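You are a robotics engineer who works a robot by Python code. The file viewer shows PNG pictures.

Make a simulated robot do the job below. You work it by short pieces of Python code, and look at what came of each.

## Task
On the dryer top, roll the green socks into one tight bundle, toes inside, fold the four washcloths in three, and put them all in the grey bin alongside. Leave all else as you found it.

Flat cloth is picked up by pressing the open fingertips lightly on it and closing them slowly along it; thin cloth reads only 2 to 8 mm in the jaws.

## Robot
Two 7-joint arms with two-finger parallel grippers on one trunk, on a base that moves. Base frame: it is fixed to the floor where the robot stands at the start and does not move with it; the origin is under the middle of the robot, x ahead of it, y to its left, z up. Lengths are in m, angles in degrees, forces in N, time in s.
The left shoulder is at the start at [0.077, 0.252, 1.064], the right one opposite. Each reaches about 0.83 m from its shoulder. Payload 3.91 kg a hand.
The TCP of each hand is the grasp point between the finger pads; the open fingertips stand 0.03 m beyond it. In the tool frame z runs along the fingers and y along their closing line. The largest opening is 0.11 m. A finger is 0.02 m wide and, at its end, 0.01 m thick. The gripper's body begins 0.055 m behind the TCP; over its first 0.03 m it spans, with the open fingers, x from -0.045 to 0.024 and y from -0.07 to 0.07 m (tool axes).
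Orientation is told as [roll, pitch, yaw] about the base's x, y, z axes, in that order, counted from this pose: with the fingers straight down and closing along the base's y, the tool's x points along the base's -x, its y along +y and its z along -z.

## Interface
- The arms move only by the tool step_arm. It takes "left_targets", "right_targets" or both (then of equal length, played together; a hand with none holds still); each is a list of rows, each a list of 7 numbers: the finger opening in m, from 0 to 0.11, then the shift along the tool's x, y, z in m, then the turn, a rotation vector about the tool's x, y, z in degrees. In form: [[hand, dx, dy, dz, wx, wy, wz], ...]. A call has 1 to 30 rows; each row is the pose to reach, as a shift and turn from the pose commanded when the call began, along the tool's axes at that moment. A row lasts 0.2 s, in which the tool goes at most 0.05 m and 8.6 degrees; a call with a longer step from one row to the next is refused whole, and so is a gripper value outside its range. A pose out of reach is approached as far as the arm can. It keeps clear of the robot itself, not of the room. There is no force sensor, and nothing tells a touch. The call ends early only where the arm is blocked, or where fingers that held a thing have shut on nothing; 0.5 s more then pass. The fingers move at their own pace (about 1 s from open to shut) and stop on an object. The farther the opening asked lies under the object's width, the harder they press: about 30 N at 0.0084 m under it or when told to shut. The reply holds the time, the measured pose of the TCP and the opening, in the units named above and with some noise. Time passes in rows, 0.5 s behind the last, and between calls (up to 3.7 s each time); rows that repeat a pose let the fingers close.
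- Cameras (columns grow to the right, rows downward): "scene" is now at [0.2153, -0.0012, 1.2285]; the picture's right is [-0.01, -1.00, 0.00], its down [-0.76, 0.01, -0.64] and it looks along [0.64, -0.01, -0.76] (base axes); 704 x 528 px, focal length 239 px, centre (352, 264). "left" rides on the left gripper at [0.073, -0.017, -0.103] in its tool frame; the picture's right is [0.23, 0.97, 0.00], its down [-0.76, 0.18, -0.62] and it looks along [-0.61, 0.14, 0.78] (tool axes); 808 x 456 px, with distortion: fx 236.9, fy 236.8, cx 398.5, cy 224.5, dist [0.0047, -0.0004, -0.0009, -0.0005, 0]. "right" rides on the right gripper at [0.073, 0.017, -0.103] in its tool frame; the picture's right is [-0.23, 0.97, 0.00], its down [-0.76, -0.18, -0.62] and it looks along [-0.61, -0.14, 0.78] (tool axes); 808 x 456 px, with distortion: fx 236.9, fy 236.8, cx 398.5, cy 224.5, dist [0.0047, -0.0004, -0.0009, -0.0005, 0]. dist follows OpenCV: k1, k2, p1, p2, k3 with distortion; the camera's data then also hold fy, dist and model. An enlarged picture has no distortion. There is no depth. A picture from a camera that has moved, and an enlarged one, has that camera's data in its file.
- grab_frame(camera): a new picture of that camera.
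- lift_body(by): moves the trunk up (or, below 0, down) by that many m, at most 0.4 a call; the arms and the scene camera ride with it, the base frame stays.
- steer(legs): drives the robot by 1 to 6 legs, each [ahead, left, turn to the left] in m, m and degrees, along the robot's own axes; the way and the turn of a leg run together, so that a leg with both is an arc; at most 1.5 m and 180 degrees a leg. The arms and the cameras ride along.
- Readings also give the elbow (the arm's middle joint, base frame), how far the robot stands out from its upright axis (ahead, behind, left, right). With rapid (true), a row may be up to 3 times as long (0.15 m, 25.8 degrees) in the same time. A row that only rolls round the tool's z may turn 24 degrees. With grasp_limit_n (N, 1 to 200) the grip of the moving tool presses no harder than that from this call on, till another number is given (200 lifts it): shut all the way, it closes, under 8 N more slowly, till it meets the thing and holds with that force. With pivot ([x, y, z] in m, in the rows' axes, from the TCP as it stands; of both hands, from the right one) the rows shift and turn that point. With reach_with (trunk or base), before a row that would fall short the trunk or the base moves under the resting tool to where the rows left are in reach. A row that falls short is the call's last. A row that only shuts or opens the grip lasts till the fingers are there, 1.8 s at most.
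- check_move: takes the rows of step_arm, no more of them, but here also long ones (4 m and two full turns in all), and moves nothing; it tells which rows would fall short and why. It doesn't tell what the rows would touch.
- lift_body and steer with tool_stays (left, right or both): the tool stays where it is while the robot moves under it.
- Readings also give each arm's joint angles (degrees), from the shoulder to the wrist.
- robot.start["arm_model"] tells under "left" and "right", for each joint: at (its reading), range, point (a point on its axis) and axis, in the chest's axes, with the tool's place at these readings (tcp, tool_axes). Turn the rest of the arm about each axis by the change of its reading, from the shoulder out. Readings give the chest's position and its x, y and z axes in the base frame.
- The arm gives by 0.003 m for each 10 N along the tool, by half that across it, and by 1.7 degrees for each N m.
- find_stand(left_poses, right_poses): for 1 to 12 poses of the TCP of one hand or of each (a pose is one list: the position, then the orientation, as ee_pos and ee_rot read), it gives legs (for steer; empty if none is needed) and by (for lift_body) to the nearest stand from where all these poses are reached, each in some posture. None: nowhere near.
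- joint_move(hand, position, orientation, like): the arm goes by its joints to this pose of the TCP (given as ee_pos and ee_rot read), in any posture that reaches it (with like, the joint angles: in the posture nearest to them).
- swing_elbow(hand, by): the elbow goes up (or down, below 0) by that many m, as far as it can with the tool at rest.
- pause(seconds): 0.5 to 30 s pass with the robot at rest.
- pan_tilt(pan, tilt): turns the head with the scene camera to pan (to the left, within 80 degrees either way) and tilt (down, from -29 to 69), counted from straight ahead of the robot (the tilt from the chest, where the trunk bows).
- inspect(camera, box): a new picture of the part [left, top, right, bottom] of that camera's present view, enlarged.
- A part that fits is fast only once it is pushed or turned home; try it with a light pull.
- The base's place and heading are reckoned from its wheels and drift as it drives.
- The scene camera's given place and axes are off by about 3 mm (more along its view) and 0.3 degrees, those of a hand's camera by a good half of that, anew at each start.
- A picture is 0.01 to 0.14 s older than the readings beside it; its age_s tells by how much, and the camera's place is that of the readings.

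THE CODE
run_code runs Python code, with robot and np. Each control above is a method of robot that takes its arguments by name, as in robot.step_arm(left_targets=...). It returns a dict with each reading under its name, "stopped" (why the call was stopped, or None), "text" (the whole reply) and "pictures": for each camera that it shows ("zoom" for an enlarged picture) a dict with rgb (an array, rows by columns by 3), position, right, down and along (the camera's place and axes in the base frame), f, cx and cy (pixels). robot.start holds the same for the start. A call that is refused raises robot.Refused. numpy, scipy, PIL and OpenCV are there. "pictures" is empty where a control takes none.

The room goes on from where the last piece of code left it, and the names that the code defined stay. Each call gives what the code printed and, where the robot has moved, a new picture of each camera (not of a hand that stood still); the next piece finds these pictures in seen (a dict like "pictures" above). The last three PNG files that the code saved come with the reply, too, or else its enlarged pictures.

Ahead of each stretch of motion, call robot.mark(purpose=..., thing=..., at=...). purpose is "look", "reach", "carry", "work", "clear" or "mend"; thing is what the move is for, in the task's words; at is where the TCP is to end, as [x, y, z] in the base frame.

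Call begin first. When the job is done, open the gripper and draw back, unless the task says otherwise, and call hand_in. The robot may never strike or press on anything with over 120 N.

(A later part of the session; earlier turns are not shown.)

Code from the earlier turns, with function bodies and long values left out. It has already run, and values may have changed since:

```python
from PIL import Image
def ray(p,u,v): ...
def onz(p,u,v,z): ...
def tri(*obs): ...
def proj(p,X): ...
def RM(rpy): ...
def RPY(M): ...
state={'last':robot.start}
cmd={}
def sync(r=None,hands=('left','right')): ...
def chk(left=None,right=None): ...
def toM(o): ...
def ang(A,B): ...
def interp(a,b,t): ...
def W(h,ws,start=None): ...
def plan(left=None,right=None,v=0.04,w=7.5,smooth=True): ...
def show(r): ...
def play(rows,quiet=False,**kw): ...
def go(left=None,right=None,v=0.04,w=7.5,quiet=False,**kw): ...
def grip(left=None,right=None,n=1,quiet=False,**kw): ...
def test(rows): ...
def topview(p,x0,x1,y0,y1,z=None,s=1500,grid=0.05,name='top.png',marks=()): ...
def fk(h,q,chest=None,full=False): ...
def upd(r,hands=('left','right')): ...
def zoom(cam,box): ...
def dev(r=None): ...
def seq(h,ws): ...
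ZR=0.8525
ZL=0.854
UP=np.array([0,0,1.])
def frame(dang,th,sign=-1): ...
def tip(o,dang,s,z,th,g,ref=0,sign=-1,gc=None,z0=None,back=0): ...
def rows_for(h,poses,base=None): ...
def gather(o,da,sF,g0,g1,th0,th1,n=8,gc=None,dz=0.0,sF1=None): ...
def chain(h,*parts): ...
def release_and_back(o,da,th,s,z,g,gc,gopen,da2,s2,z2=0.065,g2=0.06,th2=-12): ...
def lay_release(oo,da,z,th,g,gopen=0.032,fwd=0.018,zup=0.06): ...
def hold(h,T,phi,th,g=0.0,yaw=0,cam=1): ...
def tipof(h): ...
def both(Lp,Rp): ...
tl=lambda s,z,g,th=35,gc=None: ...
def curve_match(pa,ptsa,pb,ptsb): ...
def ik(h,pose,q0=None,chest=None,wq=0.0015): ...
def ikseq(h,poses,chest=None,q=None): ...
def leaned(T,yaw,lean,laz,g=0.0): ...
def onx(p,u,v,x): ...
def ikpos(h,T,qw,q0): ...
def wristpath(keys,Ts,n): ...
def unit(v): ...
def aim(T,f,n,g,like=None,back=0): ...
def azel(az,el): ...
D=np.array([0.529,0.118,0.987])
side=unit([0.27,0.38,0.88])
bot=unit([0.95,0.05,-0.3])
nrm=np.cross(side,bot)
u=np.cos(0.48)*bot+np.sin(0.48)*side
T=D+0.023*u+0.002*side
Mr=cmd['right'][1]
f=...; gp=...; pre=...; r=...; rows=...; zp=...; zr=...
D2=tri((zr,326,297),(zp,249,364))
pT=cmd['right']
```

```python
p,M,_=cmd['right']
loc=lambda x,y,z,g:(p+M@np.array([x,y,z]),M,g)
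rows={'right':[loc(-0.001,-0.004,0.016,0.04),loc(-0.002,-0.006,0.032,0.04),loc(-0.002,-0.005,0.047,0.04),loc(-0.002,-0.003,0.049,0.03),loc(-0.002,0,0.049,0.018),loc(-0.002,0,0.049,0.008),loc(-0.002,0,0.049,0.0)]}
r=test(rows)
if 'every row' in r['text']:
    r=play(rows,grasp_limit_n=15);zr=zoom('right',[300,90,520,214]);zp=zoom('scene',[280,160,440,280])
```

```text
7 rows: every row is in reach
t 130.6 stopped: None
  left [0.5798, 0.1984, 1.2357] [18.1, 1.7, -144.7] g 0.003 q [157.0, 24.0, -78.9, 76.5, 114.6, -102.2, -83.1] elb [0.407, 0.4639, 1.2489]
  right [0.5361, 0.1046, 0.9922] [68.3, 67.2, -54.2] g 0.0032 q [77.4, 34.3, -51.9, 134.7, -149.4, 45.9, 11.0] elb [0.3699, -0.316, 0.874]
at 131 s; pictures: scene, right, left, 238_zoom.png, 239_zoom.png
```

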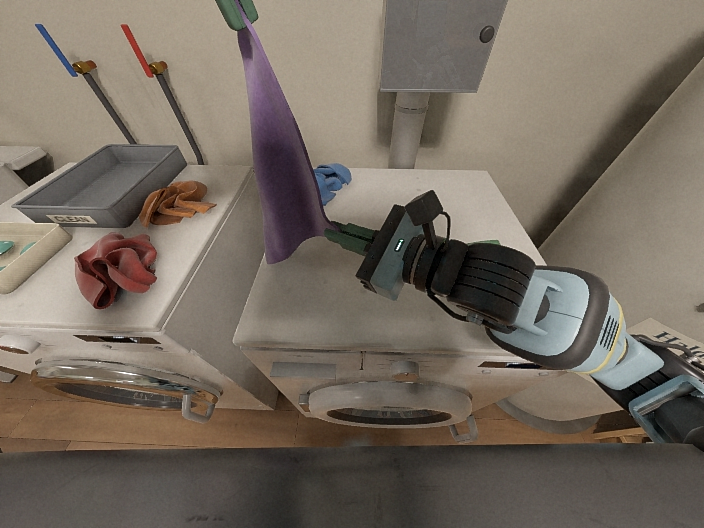

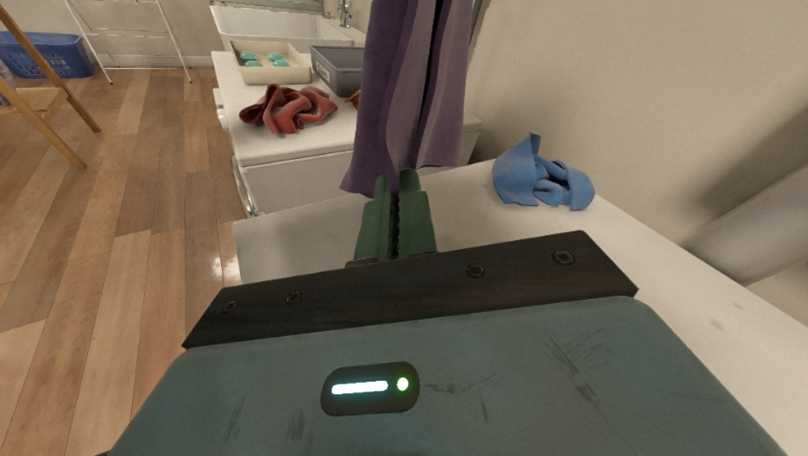

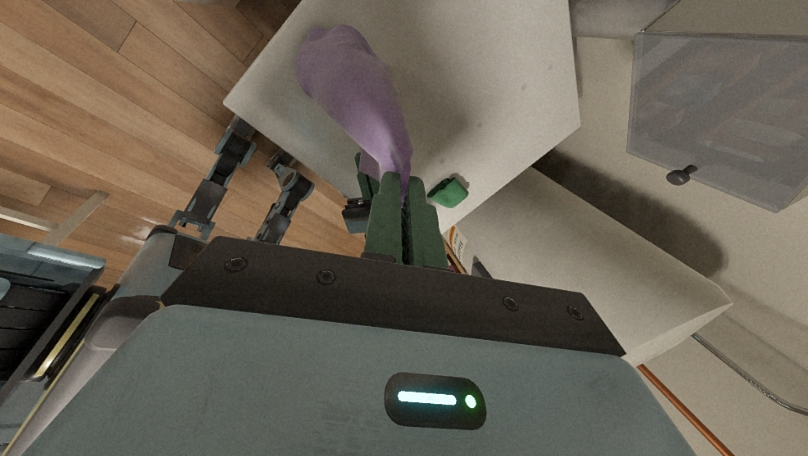

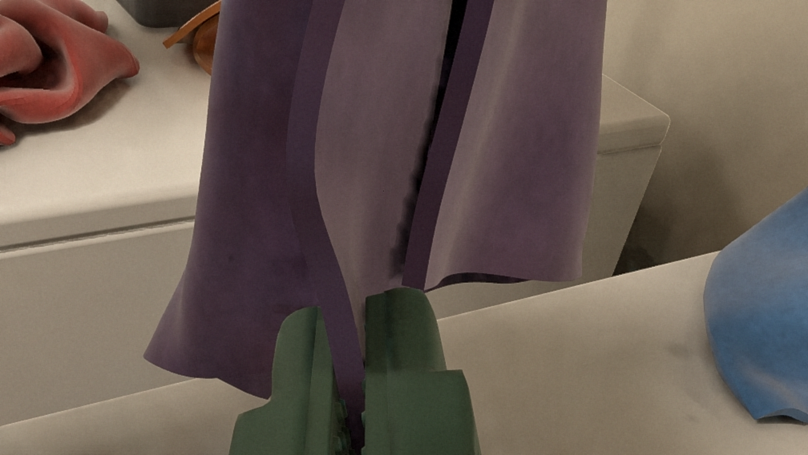

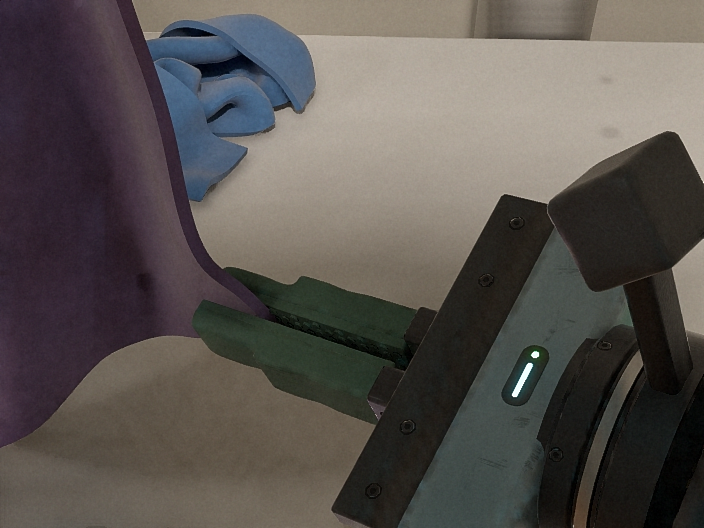

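```python
print(state['last']['chest position'],state['last']['chest axes'],state['last']['robot x, y, heading'])
robot.mark(purpose='mend',thing='right elbow off the dryer corner',at=[float(x) for x in cmd['right'][0]])
r=robot.swing_elbow(hand='right',by=0.2);print(r['text'])
state['last']=dict(state['last'],**r)
```

```text
[0.1308, 0.1029, 1.0748] [[0.8486, 0.0018, -0.529], [-0.002, 1.0, 0.0002], [0.529, 0.0009, 0.8487]] [0.0751, 0.1037, 0.1]
clock: 131.3
left_ee_pos: [0.5802, 0.1997, 1.2348]
left_ee_rot: [18.1, 1.6, -144.7]
left_grip_width: 0.003
left_joint angles: [156.9, 24.1, -78.9, 76.6, 114.5, -102.1, -83.0]
left_elbow: [0.407, 0.4639, 1.2489]
right_ee_pos: [0.5362, 0.1054, 0.9904]
right_ee_rot: [67.2, 67.3, -55.2]
right_grip_width: 0.0032
right_joint angles: [77.6, 34.5, -52.2, 134.8, -149.5, 45.9, 11.6]
right_elbow: [0.37, -0.318, 0.8761]
right hand out of reach, approached as far as the arm can: row 1
trunk travel left (down, up): [-0.327, 0.187]
robot x, y, heading: [0.0754, 0.1035, 0.1]
stands out: [0.56, 0.31, 0.44, 0.49]
chest position: [0.1313, 0.1037, 1.075]
chest axes: [[0.8486, 0.0015, -0.529], [-0.0023, 1.0, -0.0008], [0.529, 0.0019, 0.8486]]
head pan, tilt: [-0.9, 49.9]
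stopped (right hand): the arm was blocked; the commanded pose is now the measured one
at 131 s; pictures: scene
```

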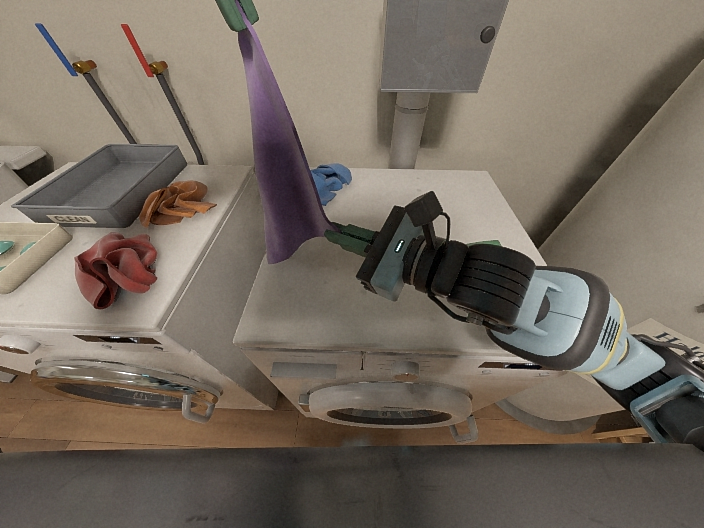

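```python
r=upd(robot.steer(legs=[[-0.03,0,0]]));print(r['stopped'],r['chest axes'])
if not r['stopped']:
    r=robot.swing_elbow(hand='right',by=0.2);print(r['text']);upd(r)
```

```text
t 133.2 stopped: None
  left [0.5534, 0.1983, 1.2343] [18.1, 1.6, -144.8] g 0.003 q [156.9, 24.0, -78.9, 76.6, 114.6, -102.1, -83.1] elb [0.3781, 0.4642, 1.2492]
  right [0.5087, 0.1051, 0.9905] [67.4, 67.4, -55.0] g 0.0032 q [77.7, 34.3, -52.3, 134.7, -149.5, 45.9, 11.6] elb [0.342, -0.317, 0.876]
base [0.0483, 0.1039, 0.2] out [0.56, 0.31, 0.44, 0.49]
None [[0.8474, 0.0014, -0.5309], [-0.0017, 1.0, 0.0], [0.5309, 0.0009, 0.8474]]
clock: 134.6
left_ee_pos: [0.5547, 0.198, 1.2339]
left_ee_rot: [18.0, 1.5, -144.8]
left_grip_width: 0.003
left_joint angles: [156.9, 24.0, -78.9, 76.5, 114.6, -102.2, -83.1]
left_elbow: [0.3781, 0.4642, 1.2492]
right_ee_pos: [0.5095, 0.1054, 0.9894]
right_ee_rot: [67.3, 67.8, -55.3]
right_grip_width: 0.0032
right_joint angles: [98.8, 42.5, -75.3, 134.8, -164.3, 38.1, 39.7]
right_elbow: [0.3691, -0.353, 0.967]
right hand out of reach, approached as far as the arm can: row 1
trunk travel left (down, up): [-0.327, 0.187]
robot x, y, heading: [0.0482, 0.1039, 0.2]
stands out: [0.57, 0.31, 0.44, 0.52]
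chest position: [0.1053, 0.1026, 1.0748]
chest axes: [[0.8469, 0.0014, -0.5318], [-0.0016, 1.0, 0.0], [0.5318, 0.0009, 0.8469]]
head pan, tilt: [-0.9, 49.9]
t 134.6 stopped: None
  left [0.5547, 0.198, 1.2339] [18.0, 1.5, -144.8] g 0.003 q [156.9, 24.0, -78.9, 76.5, 114.6, -102.2, -83.1] elb [0.3781, 0.4642, 1.2492]
  right [0.5095, 0.1054, 0.9894] [67.3, 67.8, -55.3] g 0.0032 q [98.8, 42.5, -75.3, 134.8, -164.3, 38.1, 39.7] elb [0.3691, -0.353, 0.967]
base [0.0482, 0.1039, 0.2] out [0.57, 0.31, 0.44, 0.52]
at 135 s; pictures: scene, right, left
```

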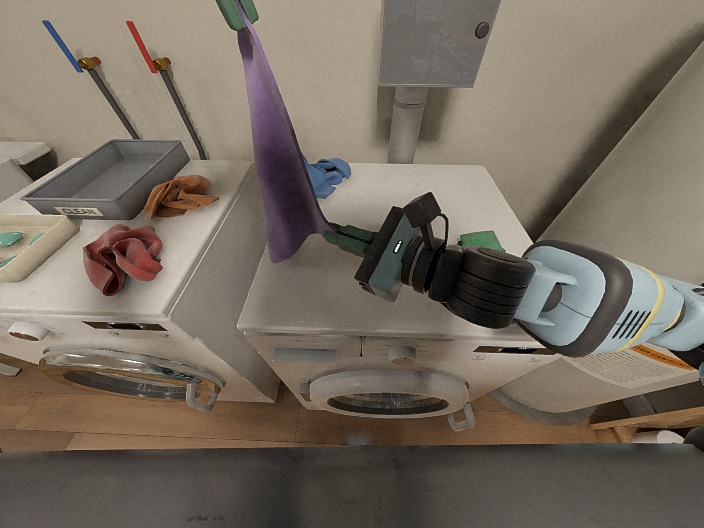

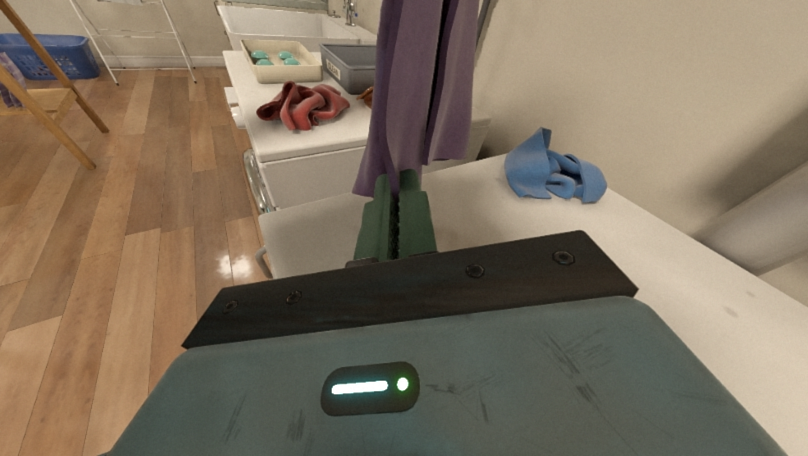

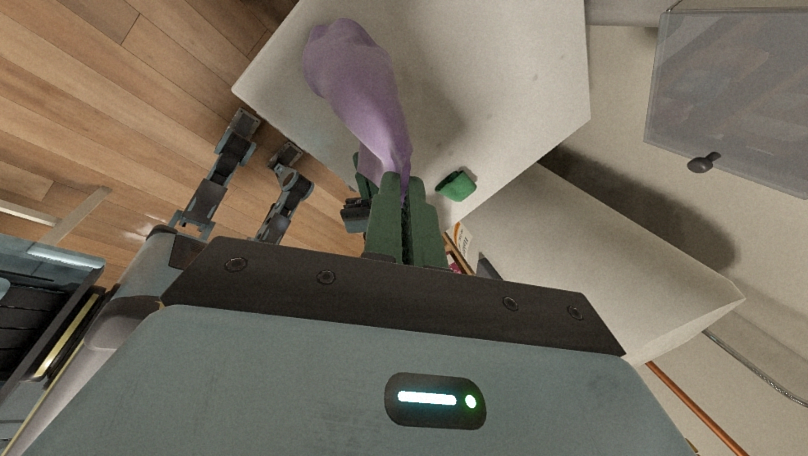

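```python
def pair(x,z,th,w=0.228,yc=0.10,phl=42,phr=35,yaw=0,gl=0.0,gr=0.0,cl=-1,cr=1,dyaw=0):
    e=np.array([-np.sin(np.radians(yaw)),np.cos(np.radians(yaw)),0]);c=np.array([x,yc,z])
    return hold('left',c+e*w/2,phl,th,gl,yaw-dyaw,cl),hold('right',c-e*w/2,phr,th,gr,yaw+dyaw,cr)
def plan2(ps,v=0.03,w=7): return plan(left=[p[0] for p in ps],right=[p[1] for p in ps],v=v,w=w)
def predict(rows,step=3):
    for h,x in rows.items():
        q=None;lo=9;out=[]
        for P_ in x[step-1::step]+[x[-1]]:
            q,e,a,el=ik(h,P_,q);out.append((round(q[3]),round(q[4]),round(q[5]),round(q[6]),round(el[2],2)))
        print(h,'(q4,q5,q6,q7,elbow z)',out)
rows=plan2([pair(0.64,1.15,8,w=0.222)],v=0.022,w=6)
predict(rows);r=test(rows)
if 'every row' in r['text']:
    robot.mark(purpose='work',thing='spread the purple washcloth',at=[0.64,0.1,1.17])
    r=play(rows);zp=zoom('scene',[220,30,480,260])
```

```text
left (q4,q5,q6,q7,elbow z) [(74, 118, -99, -74, np.float64(1.23)), (73, 121, -94, -65, np.float64(1.21)), (72, 124, -88, -56, np.float64(1.19)), (72, 126, -82, -47, np.float64(1.17)), (72, 126, -82, -47, np.float64(1.17))]
right (q4,q5,q6,q7,elbow z) [(127, -120, 34, 15, np.float64(1.06)), (113, -85, 50, -15, np.float64(1.08)), (95, -71, 71, -30, np.float64(1.11)), (70, -66, 92, -43, np.float64(1.16)), (70, -66, 92, -43, np.float64(1.16))]
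12 rows: every row is in reach
t 141.3 stopped: None
  left [0.6362, 0.2311, 1.1721] [11.0, -41.6, -97.1] g 0.003 q [141.8, 34.3, -77.7, 72.3, 125.0, -82.0, -46.5] elb [0.394, 0.5181, 1.1679]
  right [0.6363, -0.0272, 1.1756] [9.7, 34.3, -84.1] g 0.0032 q [145.6, 31.5, -81.0, 69.4, -57.2, 86.9, -46.1] elb [0.3949, -0.2982, 1.1871]
at 141 s; pictures: scene, right, left, 248_zoom.png
```

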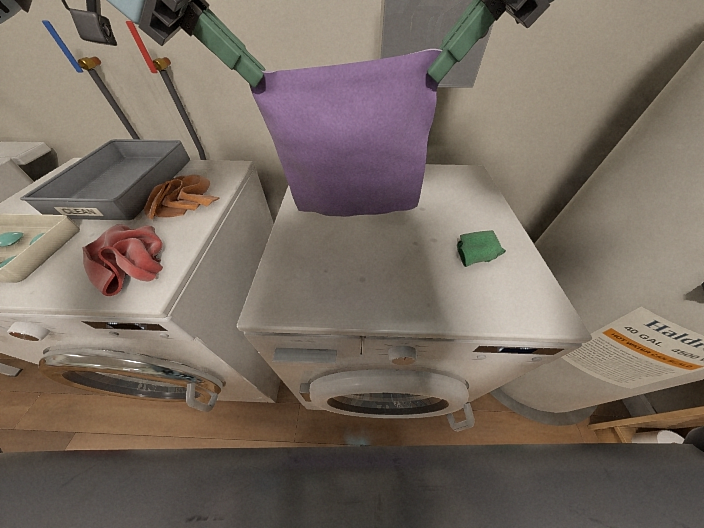

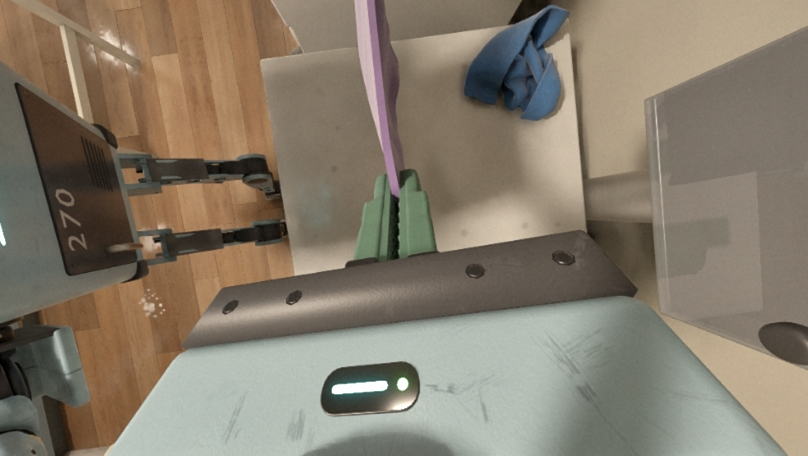

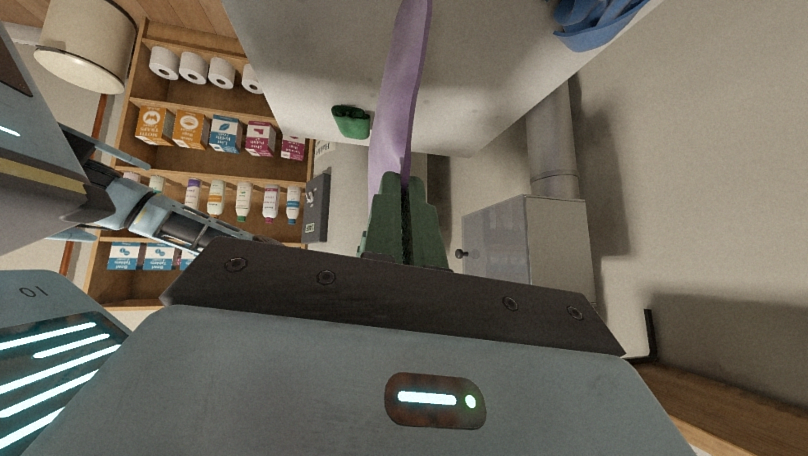

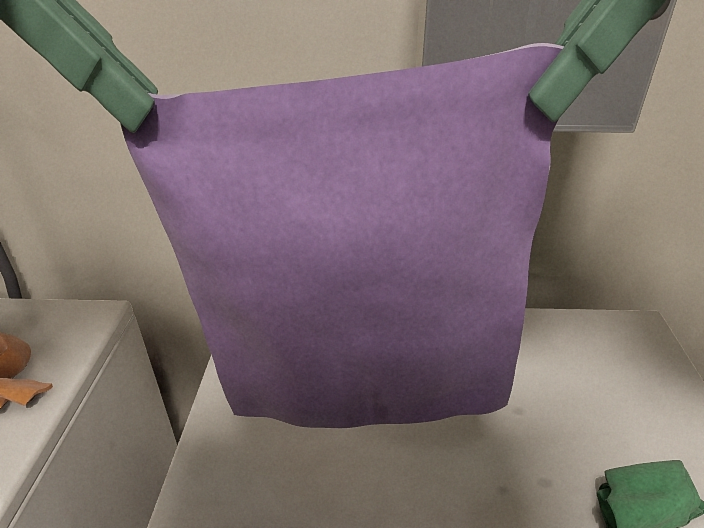

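```python
for nm,(u_,v_) in dict(TL=(152,95),TLside=(124,135),Tmid=(350,78),TR=(560,46),TRside=(552,140),BL=(234,415),BR=(508,405),Bmid=(360,427)).items(): print(nm,onx(zp,u_,v_,0.645))
print(tipof('left'),tipof('right'))
zl=zoom('left',[300,0,560,146])
```

```text
TL [0.645  0.2096 1.1538]
TLside [0.645  0.231  1.1355]
Tmid [0.645  0.0999 1.1609]
TR [ 0.645  -0.0115  1.1738]
TRside [ 0.645  -0.0186  1.1322]
BL [0.645  0.2015 0.9362]
BR [ 0.645  -0.0324  0.9442]
Bmid [0.645  0.0933 0.9221]
[0.64  0.211 1.15 ] [ 0.64  -0.011  1.15 ]
at 144 s; pictures: 250_zoom.png
```

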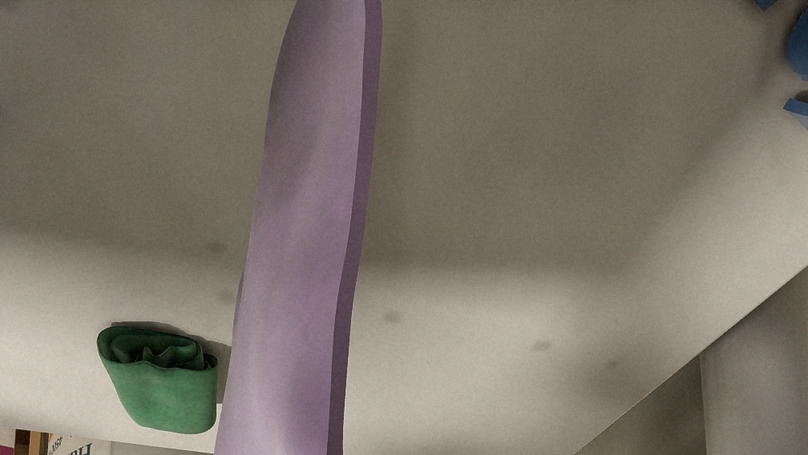

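```python
def off(p,dl,dr=(0,0,0)): return ((p[0][0]+np.array(dl),p[0][1],p[0][2]),(p[1][0]+np.array(dr),p[1][1],p[1][2]))
w0=0.222
ps=[off(pair(0.695,1.115,10,w0),(0,0,0.016)),off(pair(0.60,1.02,16,w0),(-0.005,0,0.015)),off(pair(0.49,0.925,16,w0),(-0.006,0,0.014))]
rows=plan2(ps,v=0.022);predict(rows,5)
r=test(rows)
if 'every row' in r['text']:
    robot.mark(purpose='work',thing='lay out the purple washcloth',at=[0.49,0.1,0.95])
    r=play(rows);zp=zoom('scene',[250,190,470,355])
    topview(zp,0.42,0.74,-0.08,0.28,z=0.856,s=2200,name='top.png')
```

```text
left (q4,q5,q6,q7,elbow z) [(75, 121, -75, -51, np.float64(1.14)), (106, 113, -61, -41, np.float64(1.11)), (128, 101, -51, -30, np.float64(1.08)), (131, 98, -49, -28, np.float64(1.07))]
right (q4,q5,q6,q7,elbow z) [(76, -62, 77, -49, np.float64(1.15)), (106, -71, 64, -37, np.float64(1.12)), (127, -84, 55, -25, np.float64(1.09)), (131, -87, 54, -22, np.float64(1.09))]
16 rows: every row is in reach
t 147.5 stopped: None
  left [0.4778, 0.2311, 0.9606] [20.9, -40.3, -103.9] g 0.003 q [126.8, 62.1, -89.0, 131.3, 98.8, -48.0, -28.3] elb [0.303, 0.635, 1.0801]
  right [0.4832, -0.0291, 0.9498] [19.1, 33.2, -79.1] g 0.0032 q [131.0, 59.2, -93.0, 131.0, -85.9, 52.9, -22.6] elb [0.3172, -0.42, 1.0941]
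at 147 s; pictures: scene, right, left, top.png
```

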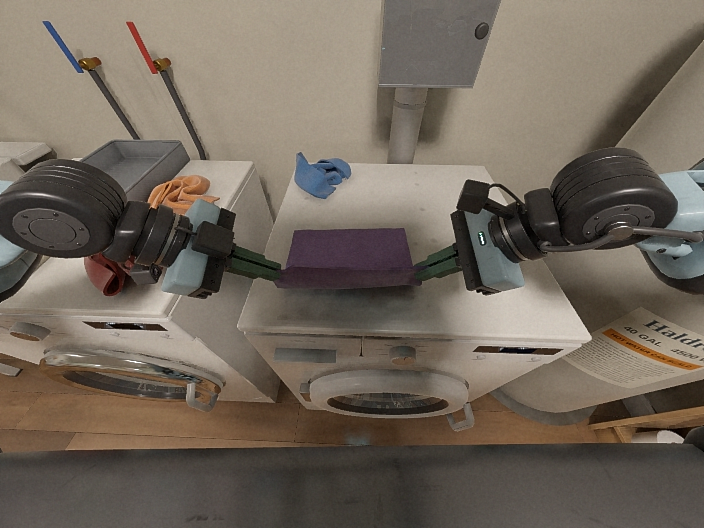

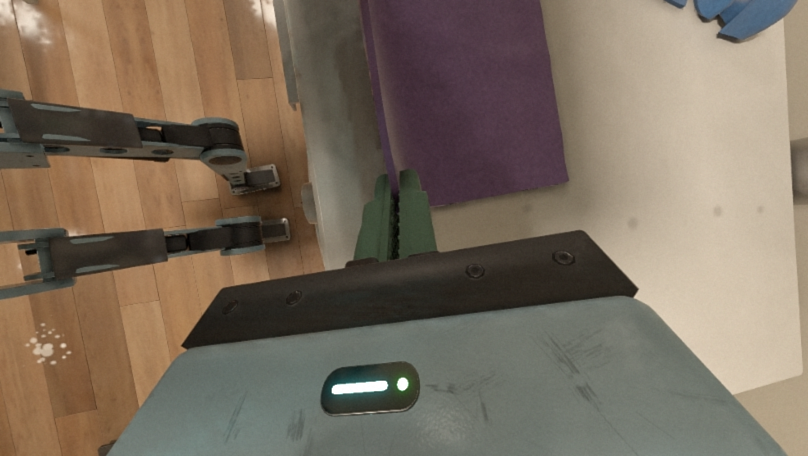

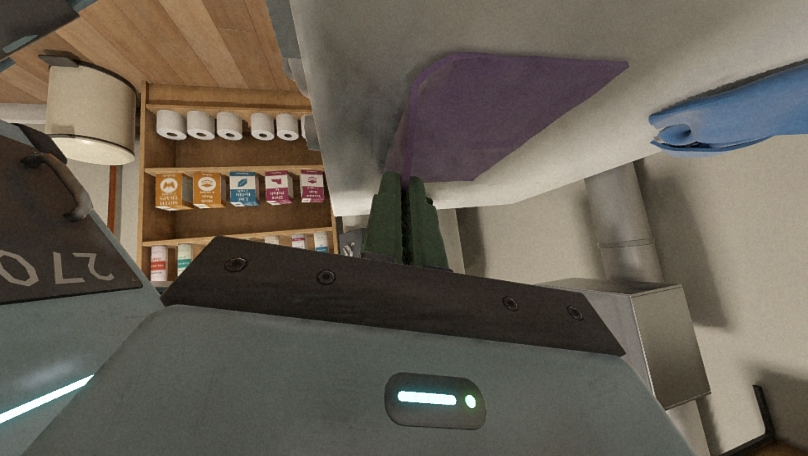

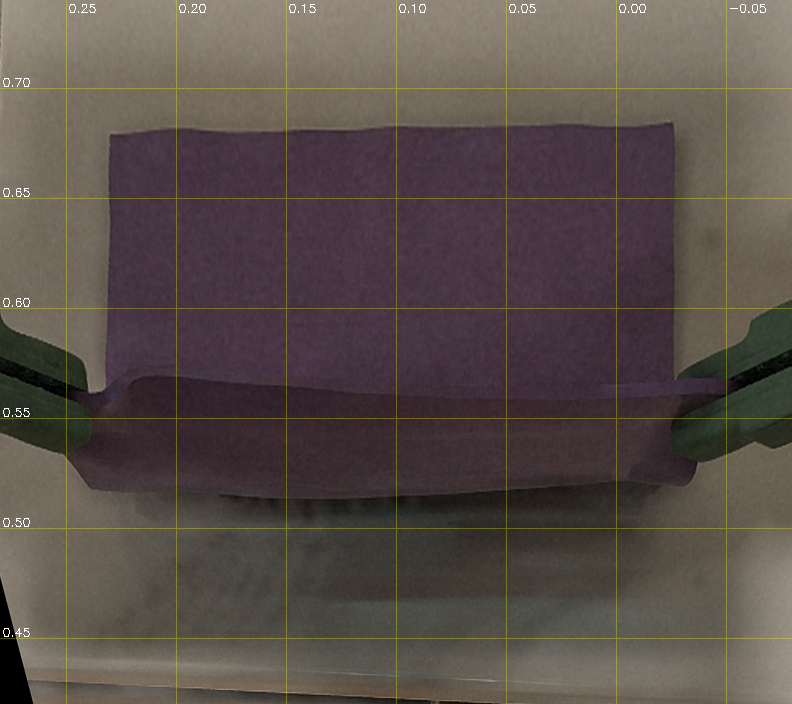

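```python
ps=[off(pair(0.525,0.918,0,w0),(0.003,0,0.012)),off(pair(0.552,0.897,-16,w0),(0.012,0,0.006)),off(pair(0.564,0.876,-24,w0),(0.015,0,0))]
rows=plan2(ps,v=0.013,w=6);predict(rows,4)
r=test(rows)
if 'every row' in r['text']:
    robot.mark(purpose='work',thing='fold the first third of the purple washcloth',at=[0.58,0.1,0.9])
    r=play(rows);print(dev());zp=zoom('scene',[250,190,470,355]);zl=zoom('left',[330,60,650,240])
    topview(zp,0.42,0.74,-0.08,0.28,z=0.864,s=2200,name='top.png')
    Image.fromarray(zl['rgb']).save('l.png')
```

```text
left (q4,q5,q6,q7,elbow z) [(113, 116, -58, -37, np.float64(1.07)), (94, 127, -69, -42, np.float64(1.05)), (81, 132, -76, -45, np.float64(1.04))]
right (q4,q5,q6,q7,elbow z) [(114, -68, 61, -33, np.float64(1.09)), (96, -56, 72, -39, np.float64(1.07)), (84, -51, 78, -42, np.float64(1.05))]
11 rows: every row is in reach
t 151.3 stopped: None
  left [0.589, 0.231, 0.8962] [-30.9, -37.6, -69.9] g 0.003 q [116.8, 38.9, -88.2, 80.9, 132.3, -75.7, -45.7] elb [0.398, 0.5408, 1.0389]
  right [0.5749, -0.0279, 0.8999] [-28.1, 31.4, -105.2] g 0.0032 q [121.3, 38.6, -92.5, 83.9, -49.7, 78.0, -43.0] elb [0.402, -0.3329, 1.0589]
{'left': [0.0009, -0.0001, -0.0002], 'right': [0.0009, 0.0003, 0.0015]}
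at 151 s; pictures: scene, right, left, top.png, l.png
```

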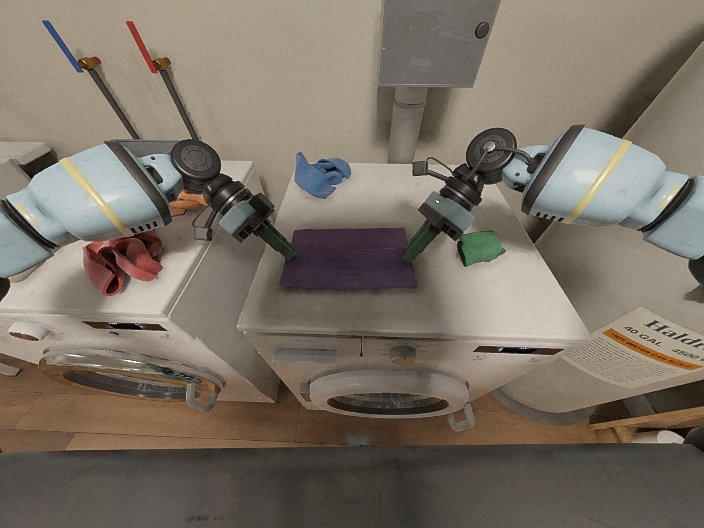

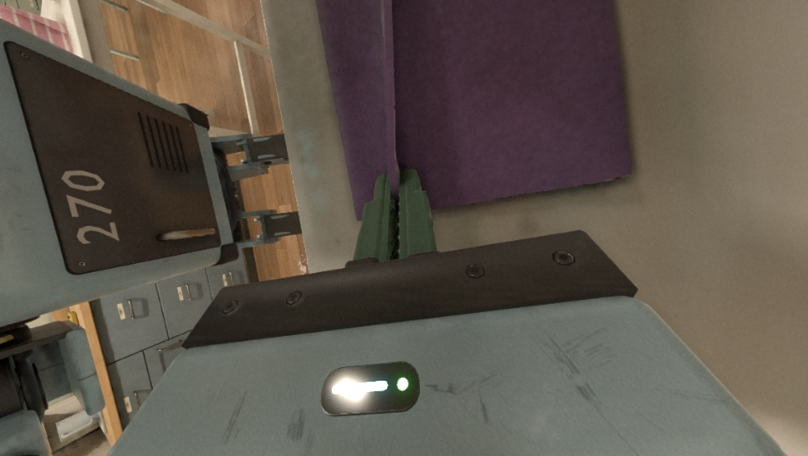

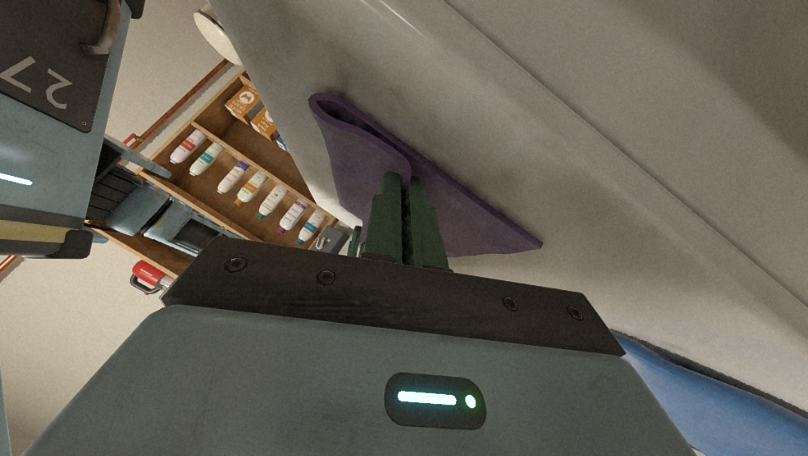

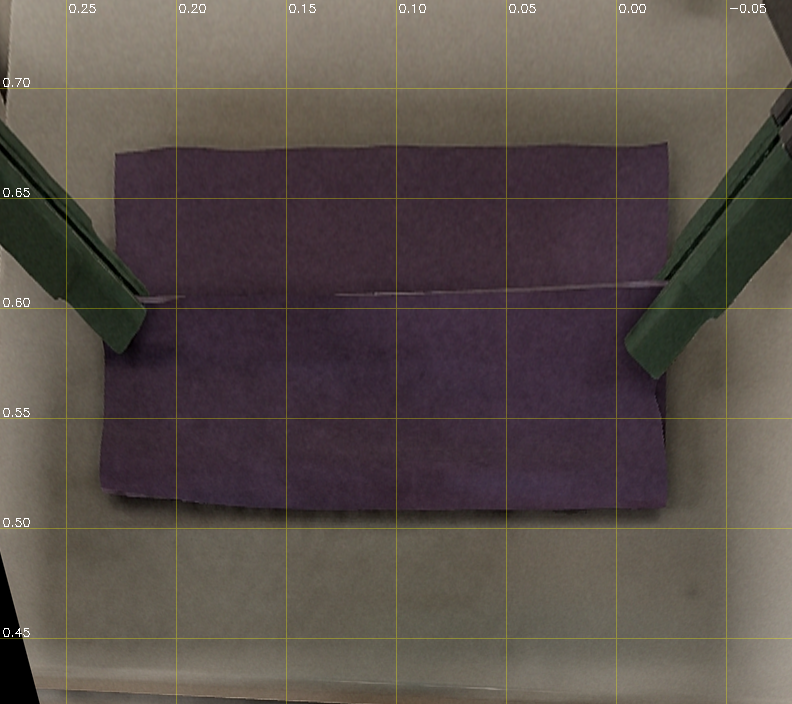

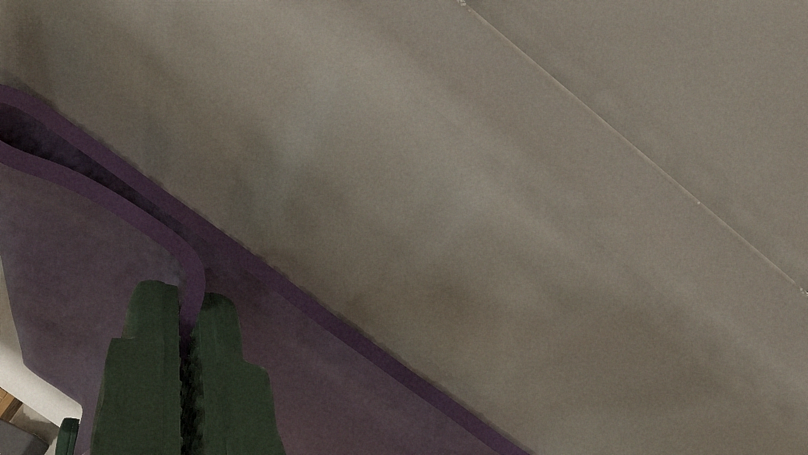

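```python
def open_far(h,gopen=0.032,dirx=1,n=3,shift=(0,0,0)):
    p,M,_=cmd[h];nv=M[:,1]*np.sign(M[0,1])*dirx   # toward the finger that moves away
    out=[]
    for g in np.linspace(0.012,gopen,n):
        dp=nv*(g-0.003)/2
        dp=dp+UP*max(0,-nv[2]*(g-0.003))
        out.append((p+dp+np.array(shift),M,g))
    return out
Lp=open_far('left',shift=(-0.003,0,0));Rp=open_far('right')
rows={'left':Lp,'right':Rp}
hov=pair(0.672,0.895,-8,w=0.222,yc=0.1025,phl=0,phr=0,gl=0.032,gr=0.032)
keep=dict(cmd);cmd['left'],cmd['right']=Lp[-1],Rp[-1]
r2=plan(left=[(Lp[-1][0]+[0.008,0.012,0.028],Lp[-1][1],0.032),hov[0]],right=[(Rp[-1][0]+[0.008,-0.012,0.028],Rp[-1][1],0.032),hov[1]],v=[0.012,0.025],w=7.5)
cmd.update(keep)
rows={h:rows[h]+r2[h] for h in rows}
predict(rows,4);r=test(rows)
if 'every row' in r['text']:
    robot.mark(purpose='reach',thing='far edge of the purple washcloth',at=[0.672,0.1,0.89])
    r=play(rows);zp=zoom('scene',[250,190,470,355]);zl=zoom('left',[200,20,620,256])
    topview(zp,0.42,0.74,-0.08,0.28,z=0.860,s=2200,name='top.png')
```

```text
left (q4,q5,q6,q7,elbow z) [(77, 133, -79, -46, np.float64(1.05)), (69, 125, -86, -46, np.float64(1.08)), (53, 110, -94, -50, np.float64(1.12)), (53, 110, -94, -50, np.float64(1.12))]
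right (q4,q5,q6,q7,elbow z) [(79, -48, 81, -44, np.float64(1.06)), (70, -56, 87, -45, np.float64(1.1)), (53, -68, 93, -50, np.float64(1.12)), (53, -68, 93, -50, np.float64(1.12))]
12 rows: every row is in reach
t 154.2 stopped: None
  left [0.6771, 0.2136, 0.9248] [-7.9, 0.2, -90.0] g 0.032 q [132.1, 10.7, -102.6, 52.3, 109.3, -93.9, -49.8] elb [0.4499, 0.389, 1.1178]
  right [0.6765, -0.0081, 0.9262] [-7.9, -0.2, -89.6] g 0.0316 q [133.2, 11.1, -104.6, 53.1, -68.9, 93.0, -50.1] elb [0.4498, -0.184, 1.123]
at 154 s; pictures: scene, right, left, top.png
```

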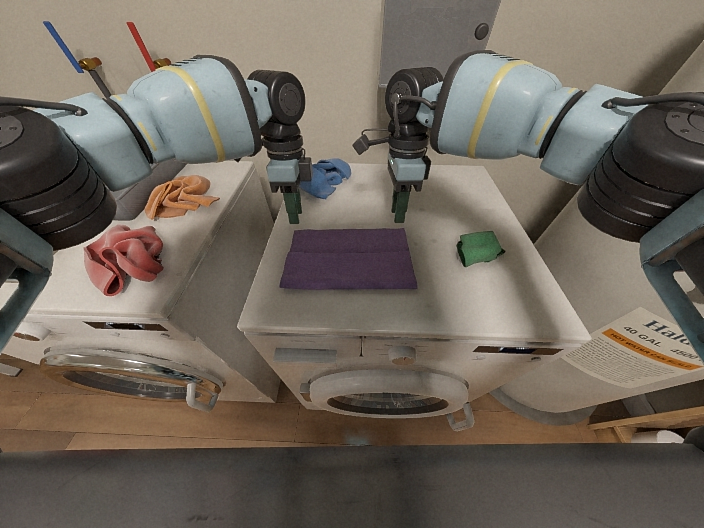

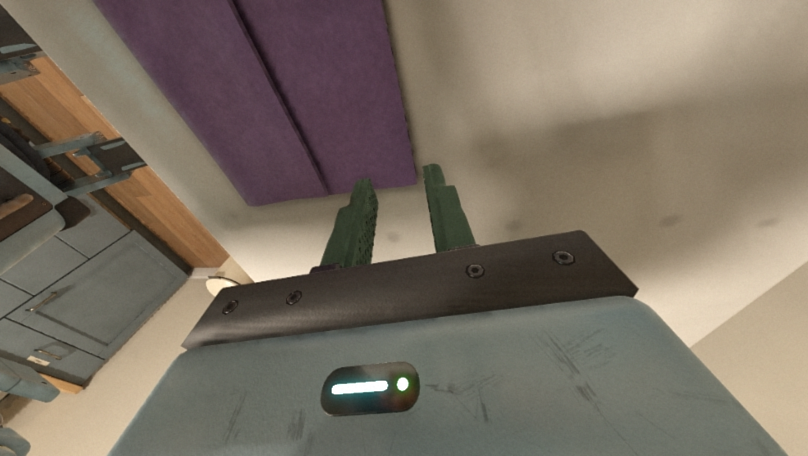

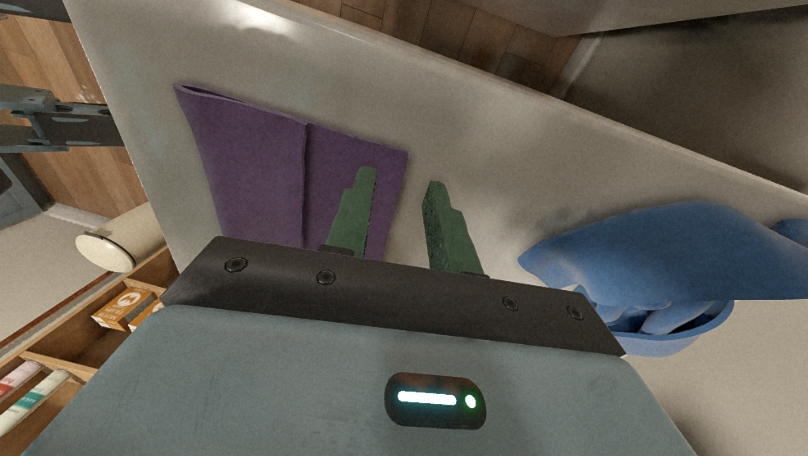

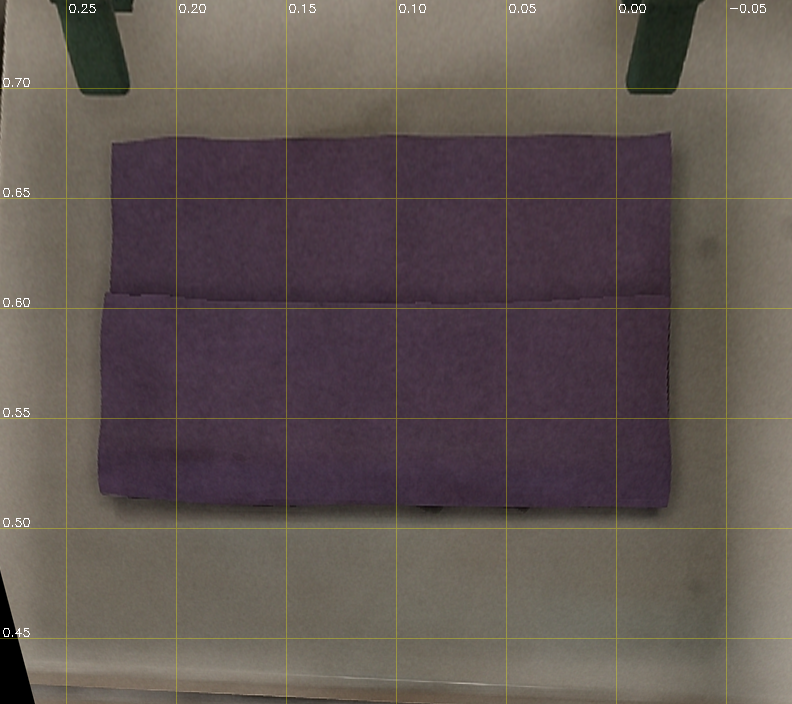

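```python
Lh,Rh=seen['left'],seen['right']
print('L',onz(Lh,408,153,0.859),onz(Lh,305,123,0.864),onz(Lh,175,86,0.863))
print('R',onz(Rh,416,184,0.858),onz(Rh,327,194,0.863),onz(Rh,249,206,0.862))
print('edge at fingers',onz(Lh,404,178,0.859),onz(Rh,413,160,0.858))
```

```text
L [0.6738 0.2226 0.859 ] [0.5994 0.225  0.864 ] [0.5083 0.2244 0.863 ]
R [ 0.6765 -0.03    0.858 ] [ 0.6    -0.0258  0.863 ] [ 0.5152 -0.0286  0.862 ]
edge at fingers [0.6758 0.2026 0.859 ] [ 0.6779 -0.0093  0.858 ]
at 154 s; pictures: none, as the robot has not moved
```

```python
def edge_pinch(o,da,z0,bite=0.025,t=0.004,g0=0.030,g1=0.008,sign=-1,n=5,press=0.0006):
    rows=[]
    for g in np.linspace(g0,g1,n+1):
        th=-np.degrees(np.arcsin(min(0.5,t/(g+0.009))))
        rows.append(tip(o,da,bite,t-press,th,g,1,sign=sign,z0=z0))
    rows.append((rows[-1][0],rows[-1][1],0.0));return rows
EL=edge_pinch((0.6755,0.206),180,ZL);ER=edge_pinch((0.678,-0.013),180,ZR+0.0005)
rows=plan(left=[EL[0]],right=[ER[0]],v=0.011)
r=play(rows);print(dev());zl0=zoom('left',[300,100,520,224])
dv=dev()
if max(dv['left'][2],dv['right'][2])<0.004:
    r=play({'left':EL[1:],'right':ER[1:]},grasp_limit_n=12);print(dev())
    zl=zoom('left',[300,100,520,224]);zr=zoom('right',[290,100,510,224])
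```

```text
t 155.4 stopped: None
  left [0.6695, 0.2067, 0.8873] [-5.8, 0.2, -89.9] g 0.0318 q [130.8, 12.5, -105.5, 59.1, 108.3, -87.2, -45.9] elb [0.4499, 0.3989, 1.107]
  right [0.6717, -0.0131, 0.8863] [-6.0, -0.4, -89.5] g 0.0316 q [130.9, 13.9, -105.8, 59.3, -71.8, 87.4, -47.4] elb [0.4502, -0.2009, 1.107]
{'left': [0.001, 0.0007, 0.0016], 'right': [0.0007, -0.0001, 0.0016]}
t 158.6 stopped: None
  left [0.6617, 0.2056, 0.8879] [-13.7, -0.3, -90.0] g 0.004 q [128.8, 9.3, -103.9, 50.8, 112.2, -94.7, -50.2] elb [0.4531, 0.381, 1.096]
  right [0.6655, -0.0125, 0.8855] [-13.6, -0.4, -89.5] g 0.0022 q [129.0, 10.4, -105.0, 50.8, -67.9, 94.7, -51.7] elb [0.4539, -0.1799, 1.096]
{'left': [0.0003, -0.0004, 0.0023], 'right': [0.0016, 0.0005, 0.0009]}
at 159 s; pictures: scene, right, left, 266_zoom.png, 268_zoom.png, 269_zoom.png
```

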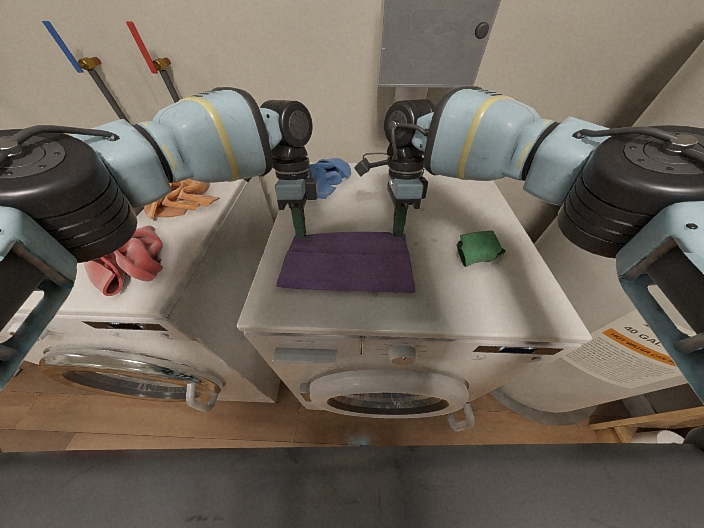

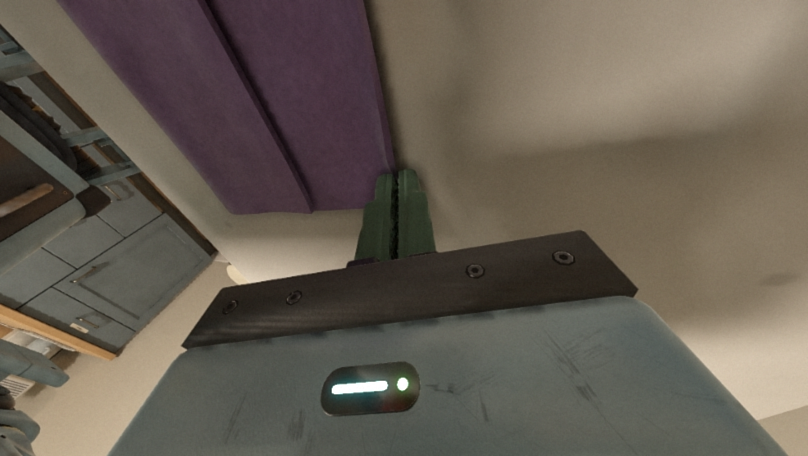

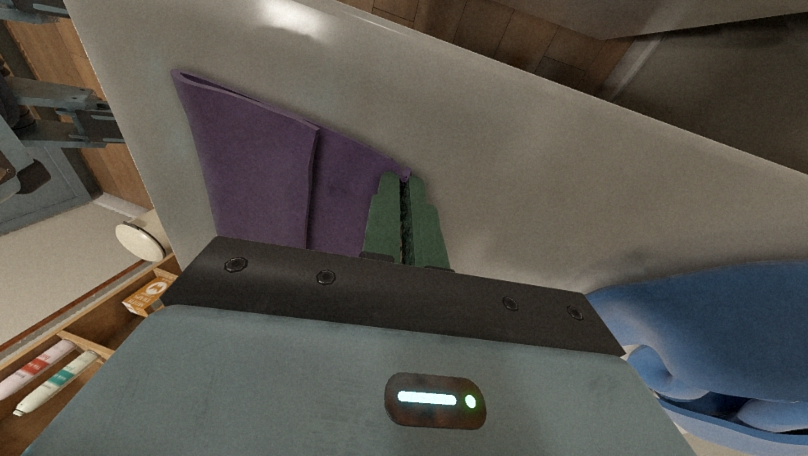

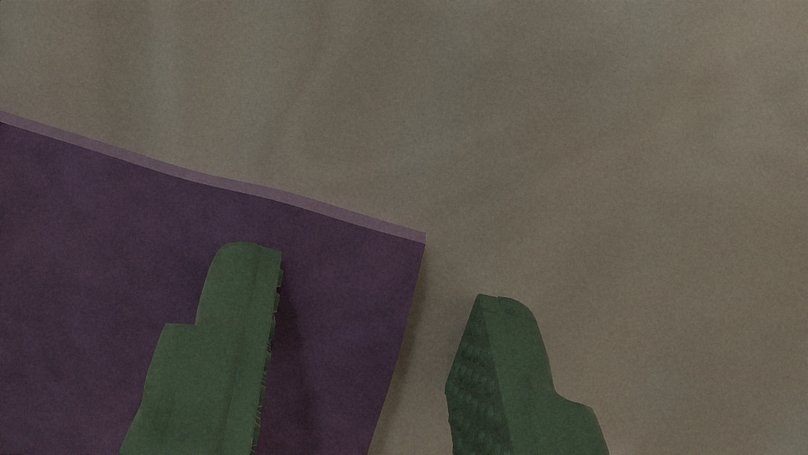

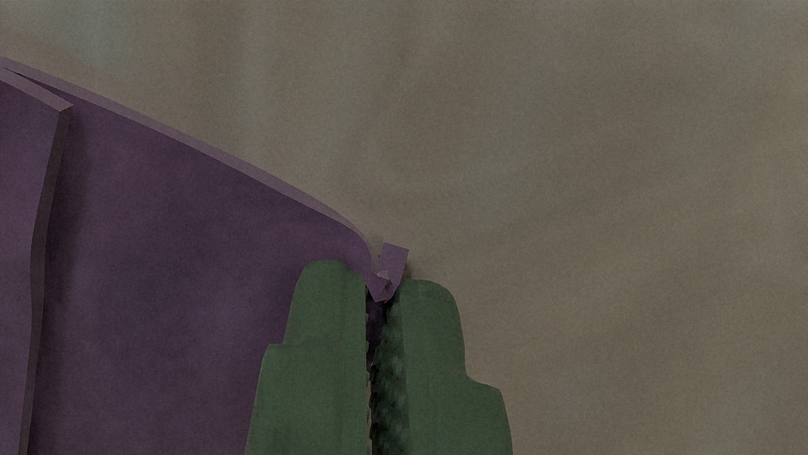

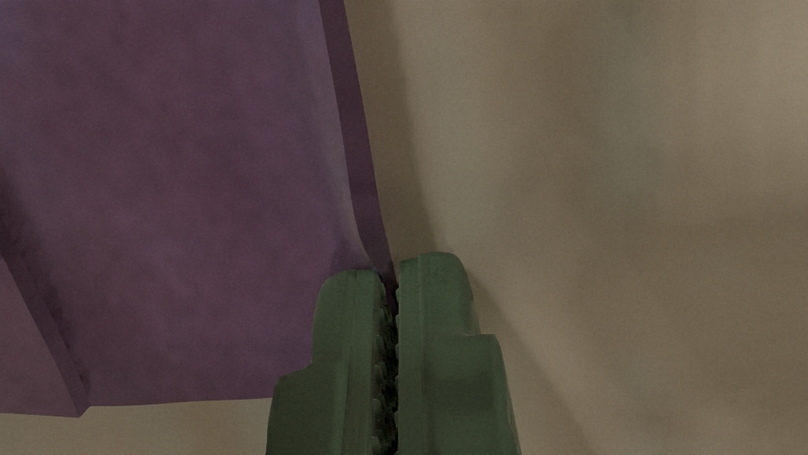

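```python
zp=zoom('scene',[250,190,470,355]);topview(zp,0.42,0.74,-0.08,0.28,z=0.863,s=2200,name='top.png')
Lh,Rh=seen['left'],seen['right']
print('L',onz(Lh,319,127,0.866),onz(Lh,172,72,0.863),tipof('left'))
print('R',onz(Rh,311,212,0.863),onz(Rh,232,212,0.862),tipof('right'))
```

```text
L [0.6048 0.2291 0.866 ] [0.5126 0.2317 0.863 ] [0.6544 0.206  0.8565]
R [ 0.5889 -0.025   0.863 ] [ 0.5104 -0.0223  0.862 ] [ 0.6569 -0.013   0.8555]
at 159 s; pictures: top.png
```

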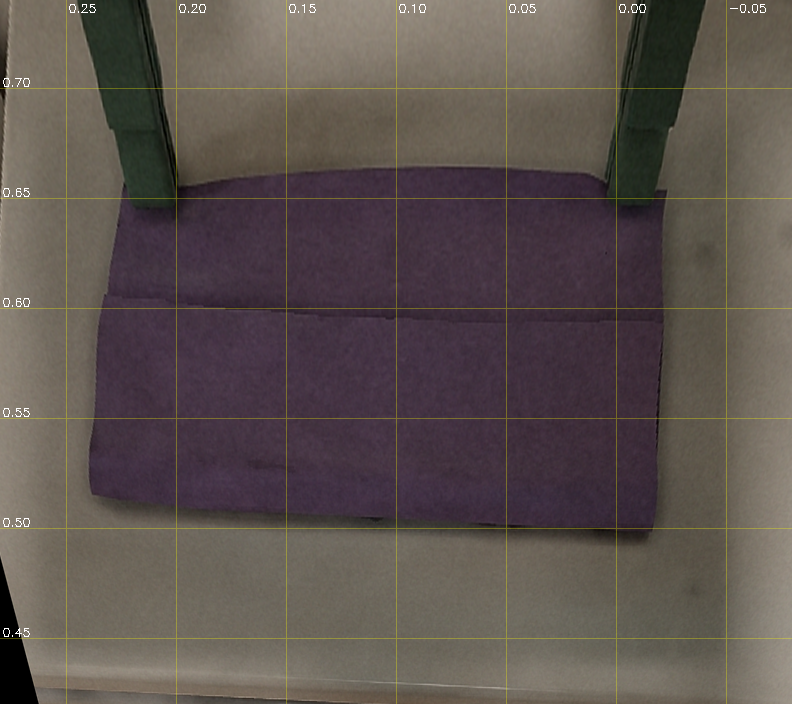

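```python
def tp(x,y,z,th,g=0.0,da=180,sign=-1): return tip((x,y),da,0,z,th,0.003,0,sign=sign,gc=g,z0=0)
Lw=[tp(0.642,0.207,0.882,-8),tp(0.607,0.209,0.899,10,da=178),tp(0.586,0.210,0.890,24,da=177),tp(0.573,0.211,0.874,30,da=177)]
Rw=[tp(0.638,-0.012,0.891,-8),tp(0.597,-0.010,0.910,10,da=178),tp(0.565,-0.008,0.895,24,da=177),tp(0.547,-0.007,0.874,30,da=177)]
rows=plan(left=Lw,right=Rw,v=0.012,w=6);predict(rows,5);r=test(rows)
if 'every row' in r['text']:
    robot.mark(purpose='work',thing='fold the last third of the purple washcloth',at=[0.55,0.1,0.9])
    r=play(rows);print(dev());zl=zoom('left',[230,40,560,226]);zr=zoom('right',[230,40,560,226])
```

```text
left (q4,q5,q6,q7,elbow z) [(75, 107, -86, -37, np.float64(1.13)), (103, 88, -76, -18, np.float64(1.15)), (121, 66, -75, 0, np.float64(1.13)), (121, 66, -75, 0, np.float64(1.13))]
right (q4,q5,q6,q7,elbow z) [(77, -73, 87, -36, np.float64(1.14)), (107, -91, 78, -11, np.float64(1.15)), (125, -114, 79, 11, np.float64(1.14)), (125, -114, 79, 11, np.float64(1.14))]
15 rows: every row is in reach
!! ['left', 'right'] clock: 160.8
left_ee_pos: [0.6059, 0.209, 0.9268]
left_ee_rot: [9.1, -0.1, -91.8]
left_grip_width: 0.0036
left_joint angles: [140.1, 25.9, -105.9, 94.5, 97.4, -77.2, -25.2]
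left_elbow: [0.4211, 0.4751, 1.153]
right_ee_pos: [0.5963, -0.0105, 0.9379]
right_ee_rot: [9.3, -0.4, -91.7]
right_grip_width: 0.0
right_joint angles: [142.9, 27.1, -107.2, 97.2, -81.4, 77.7, -20.6]
right_elbow: [0.4148, -0.275, 1.1661]
left joints allow a turn about the tool's z of: [140.0, -200.0]
right joints allow a turn about the tool's z of: [210.0, -150.0]
trunk travel left (down, up): [-0.327, 0.187]
robot x, y, heading: [0.0482, 0.1039, 0.2]
stands out: [0.61, 0.31, 0.45, 0.45]
chest position: [0.1056, 0.1027, 1.075]
chest axes: [[0.8467, 0.0014, -0.532], [-0.0016, 1.0, 0.0], [0.532, 0.0008, 0.8467]]
head pan, tilt: [-0.9, 49.9]
stopped in row 9 (right hand): the held thing left the tool; the commanded pose is now the measured one
Traceback (most recent call last):
  File "code85", line 8, in <module>
    r=play(rows);print(dev());zl=zoom('left',[230,40,560,226]);zr=zoom('right',[230,40,560,226])
  File "code4", line 47, in play
    print('!!',bad,r['text']);sync(r,rows.keys());raise RuntimeError('stopped')
                                                  ^^^^^^^^^^^^^^^^^^^^^^^^^^^^^
RuntimeError: stopped
at 161 s; pictures: scene, right, left
```

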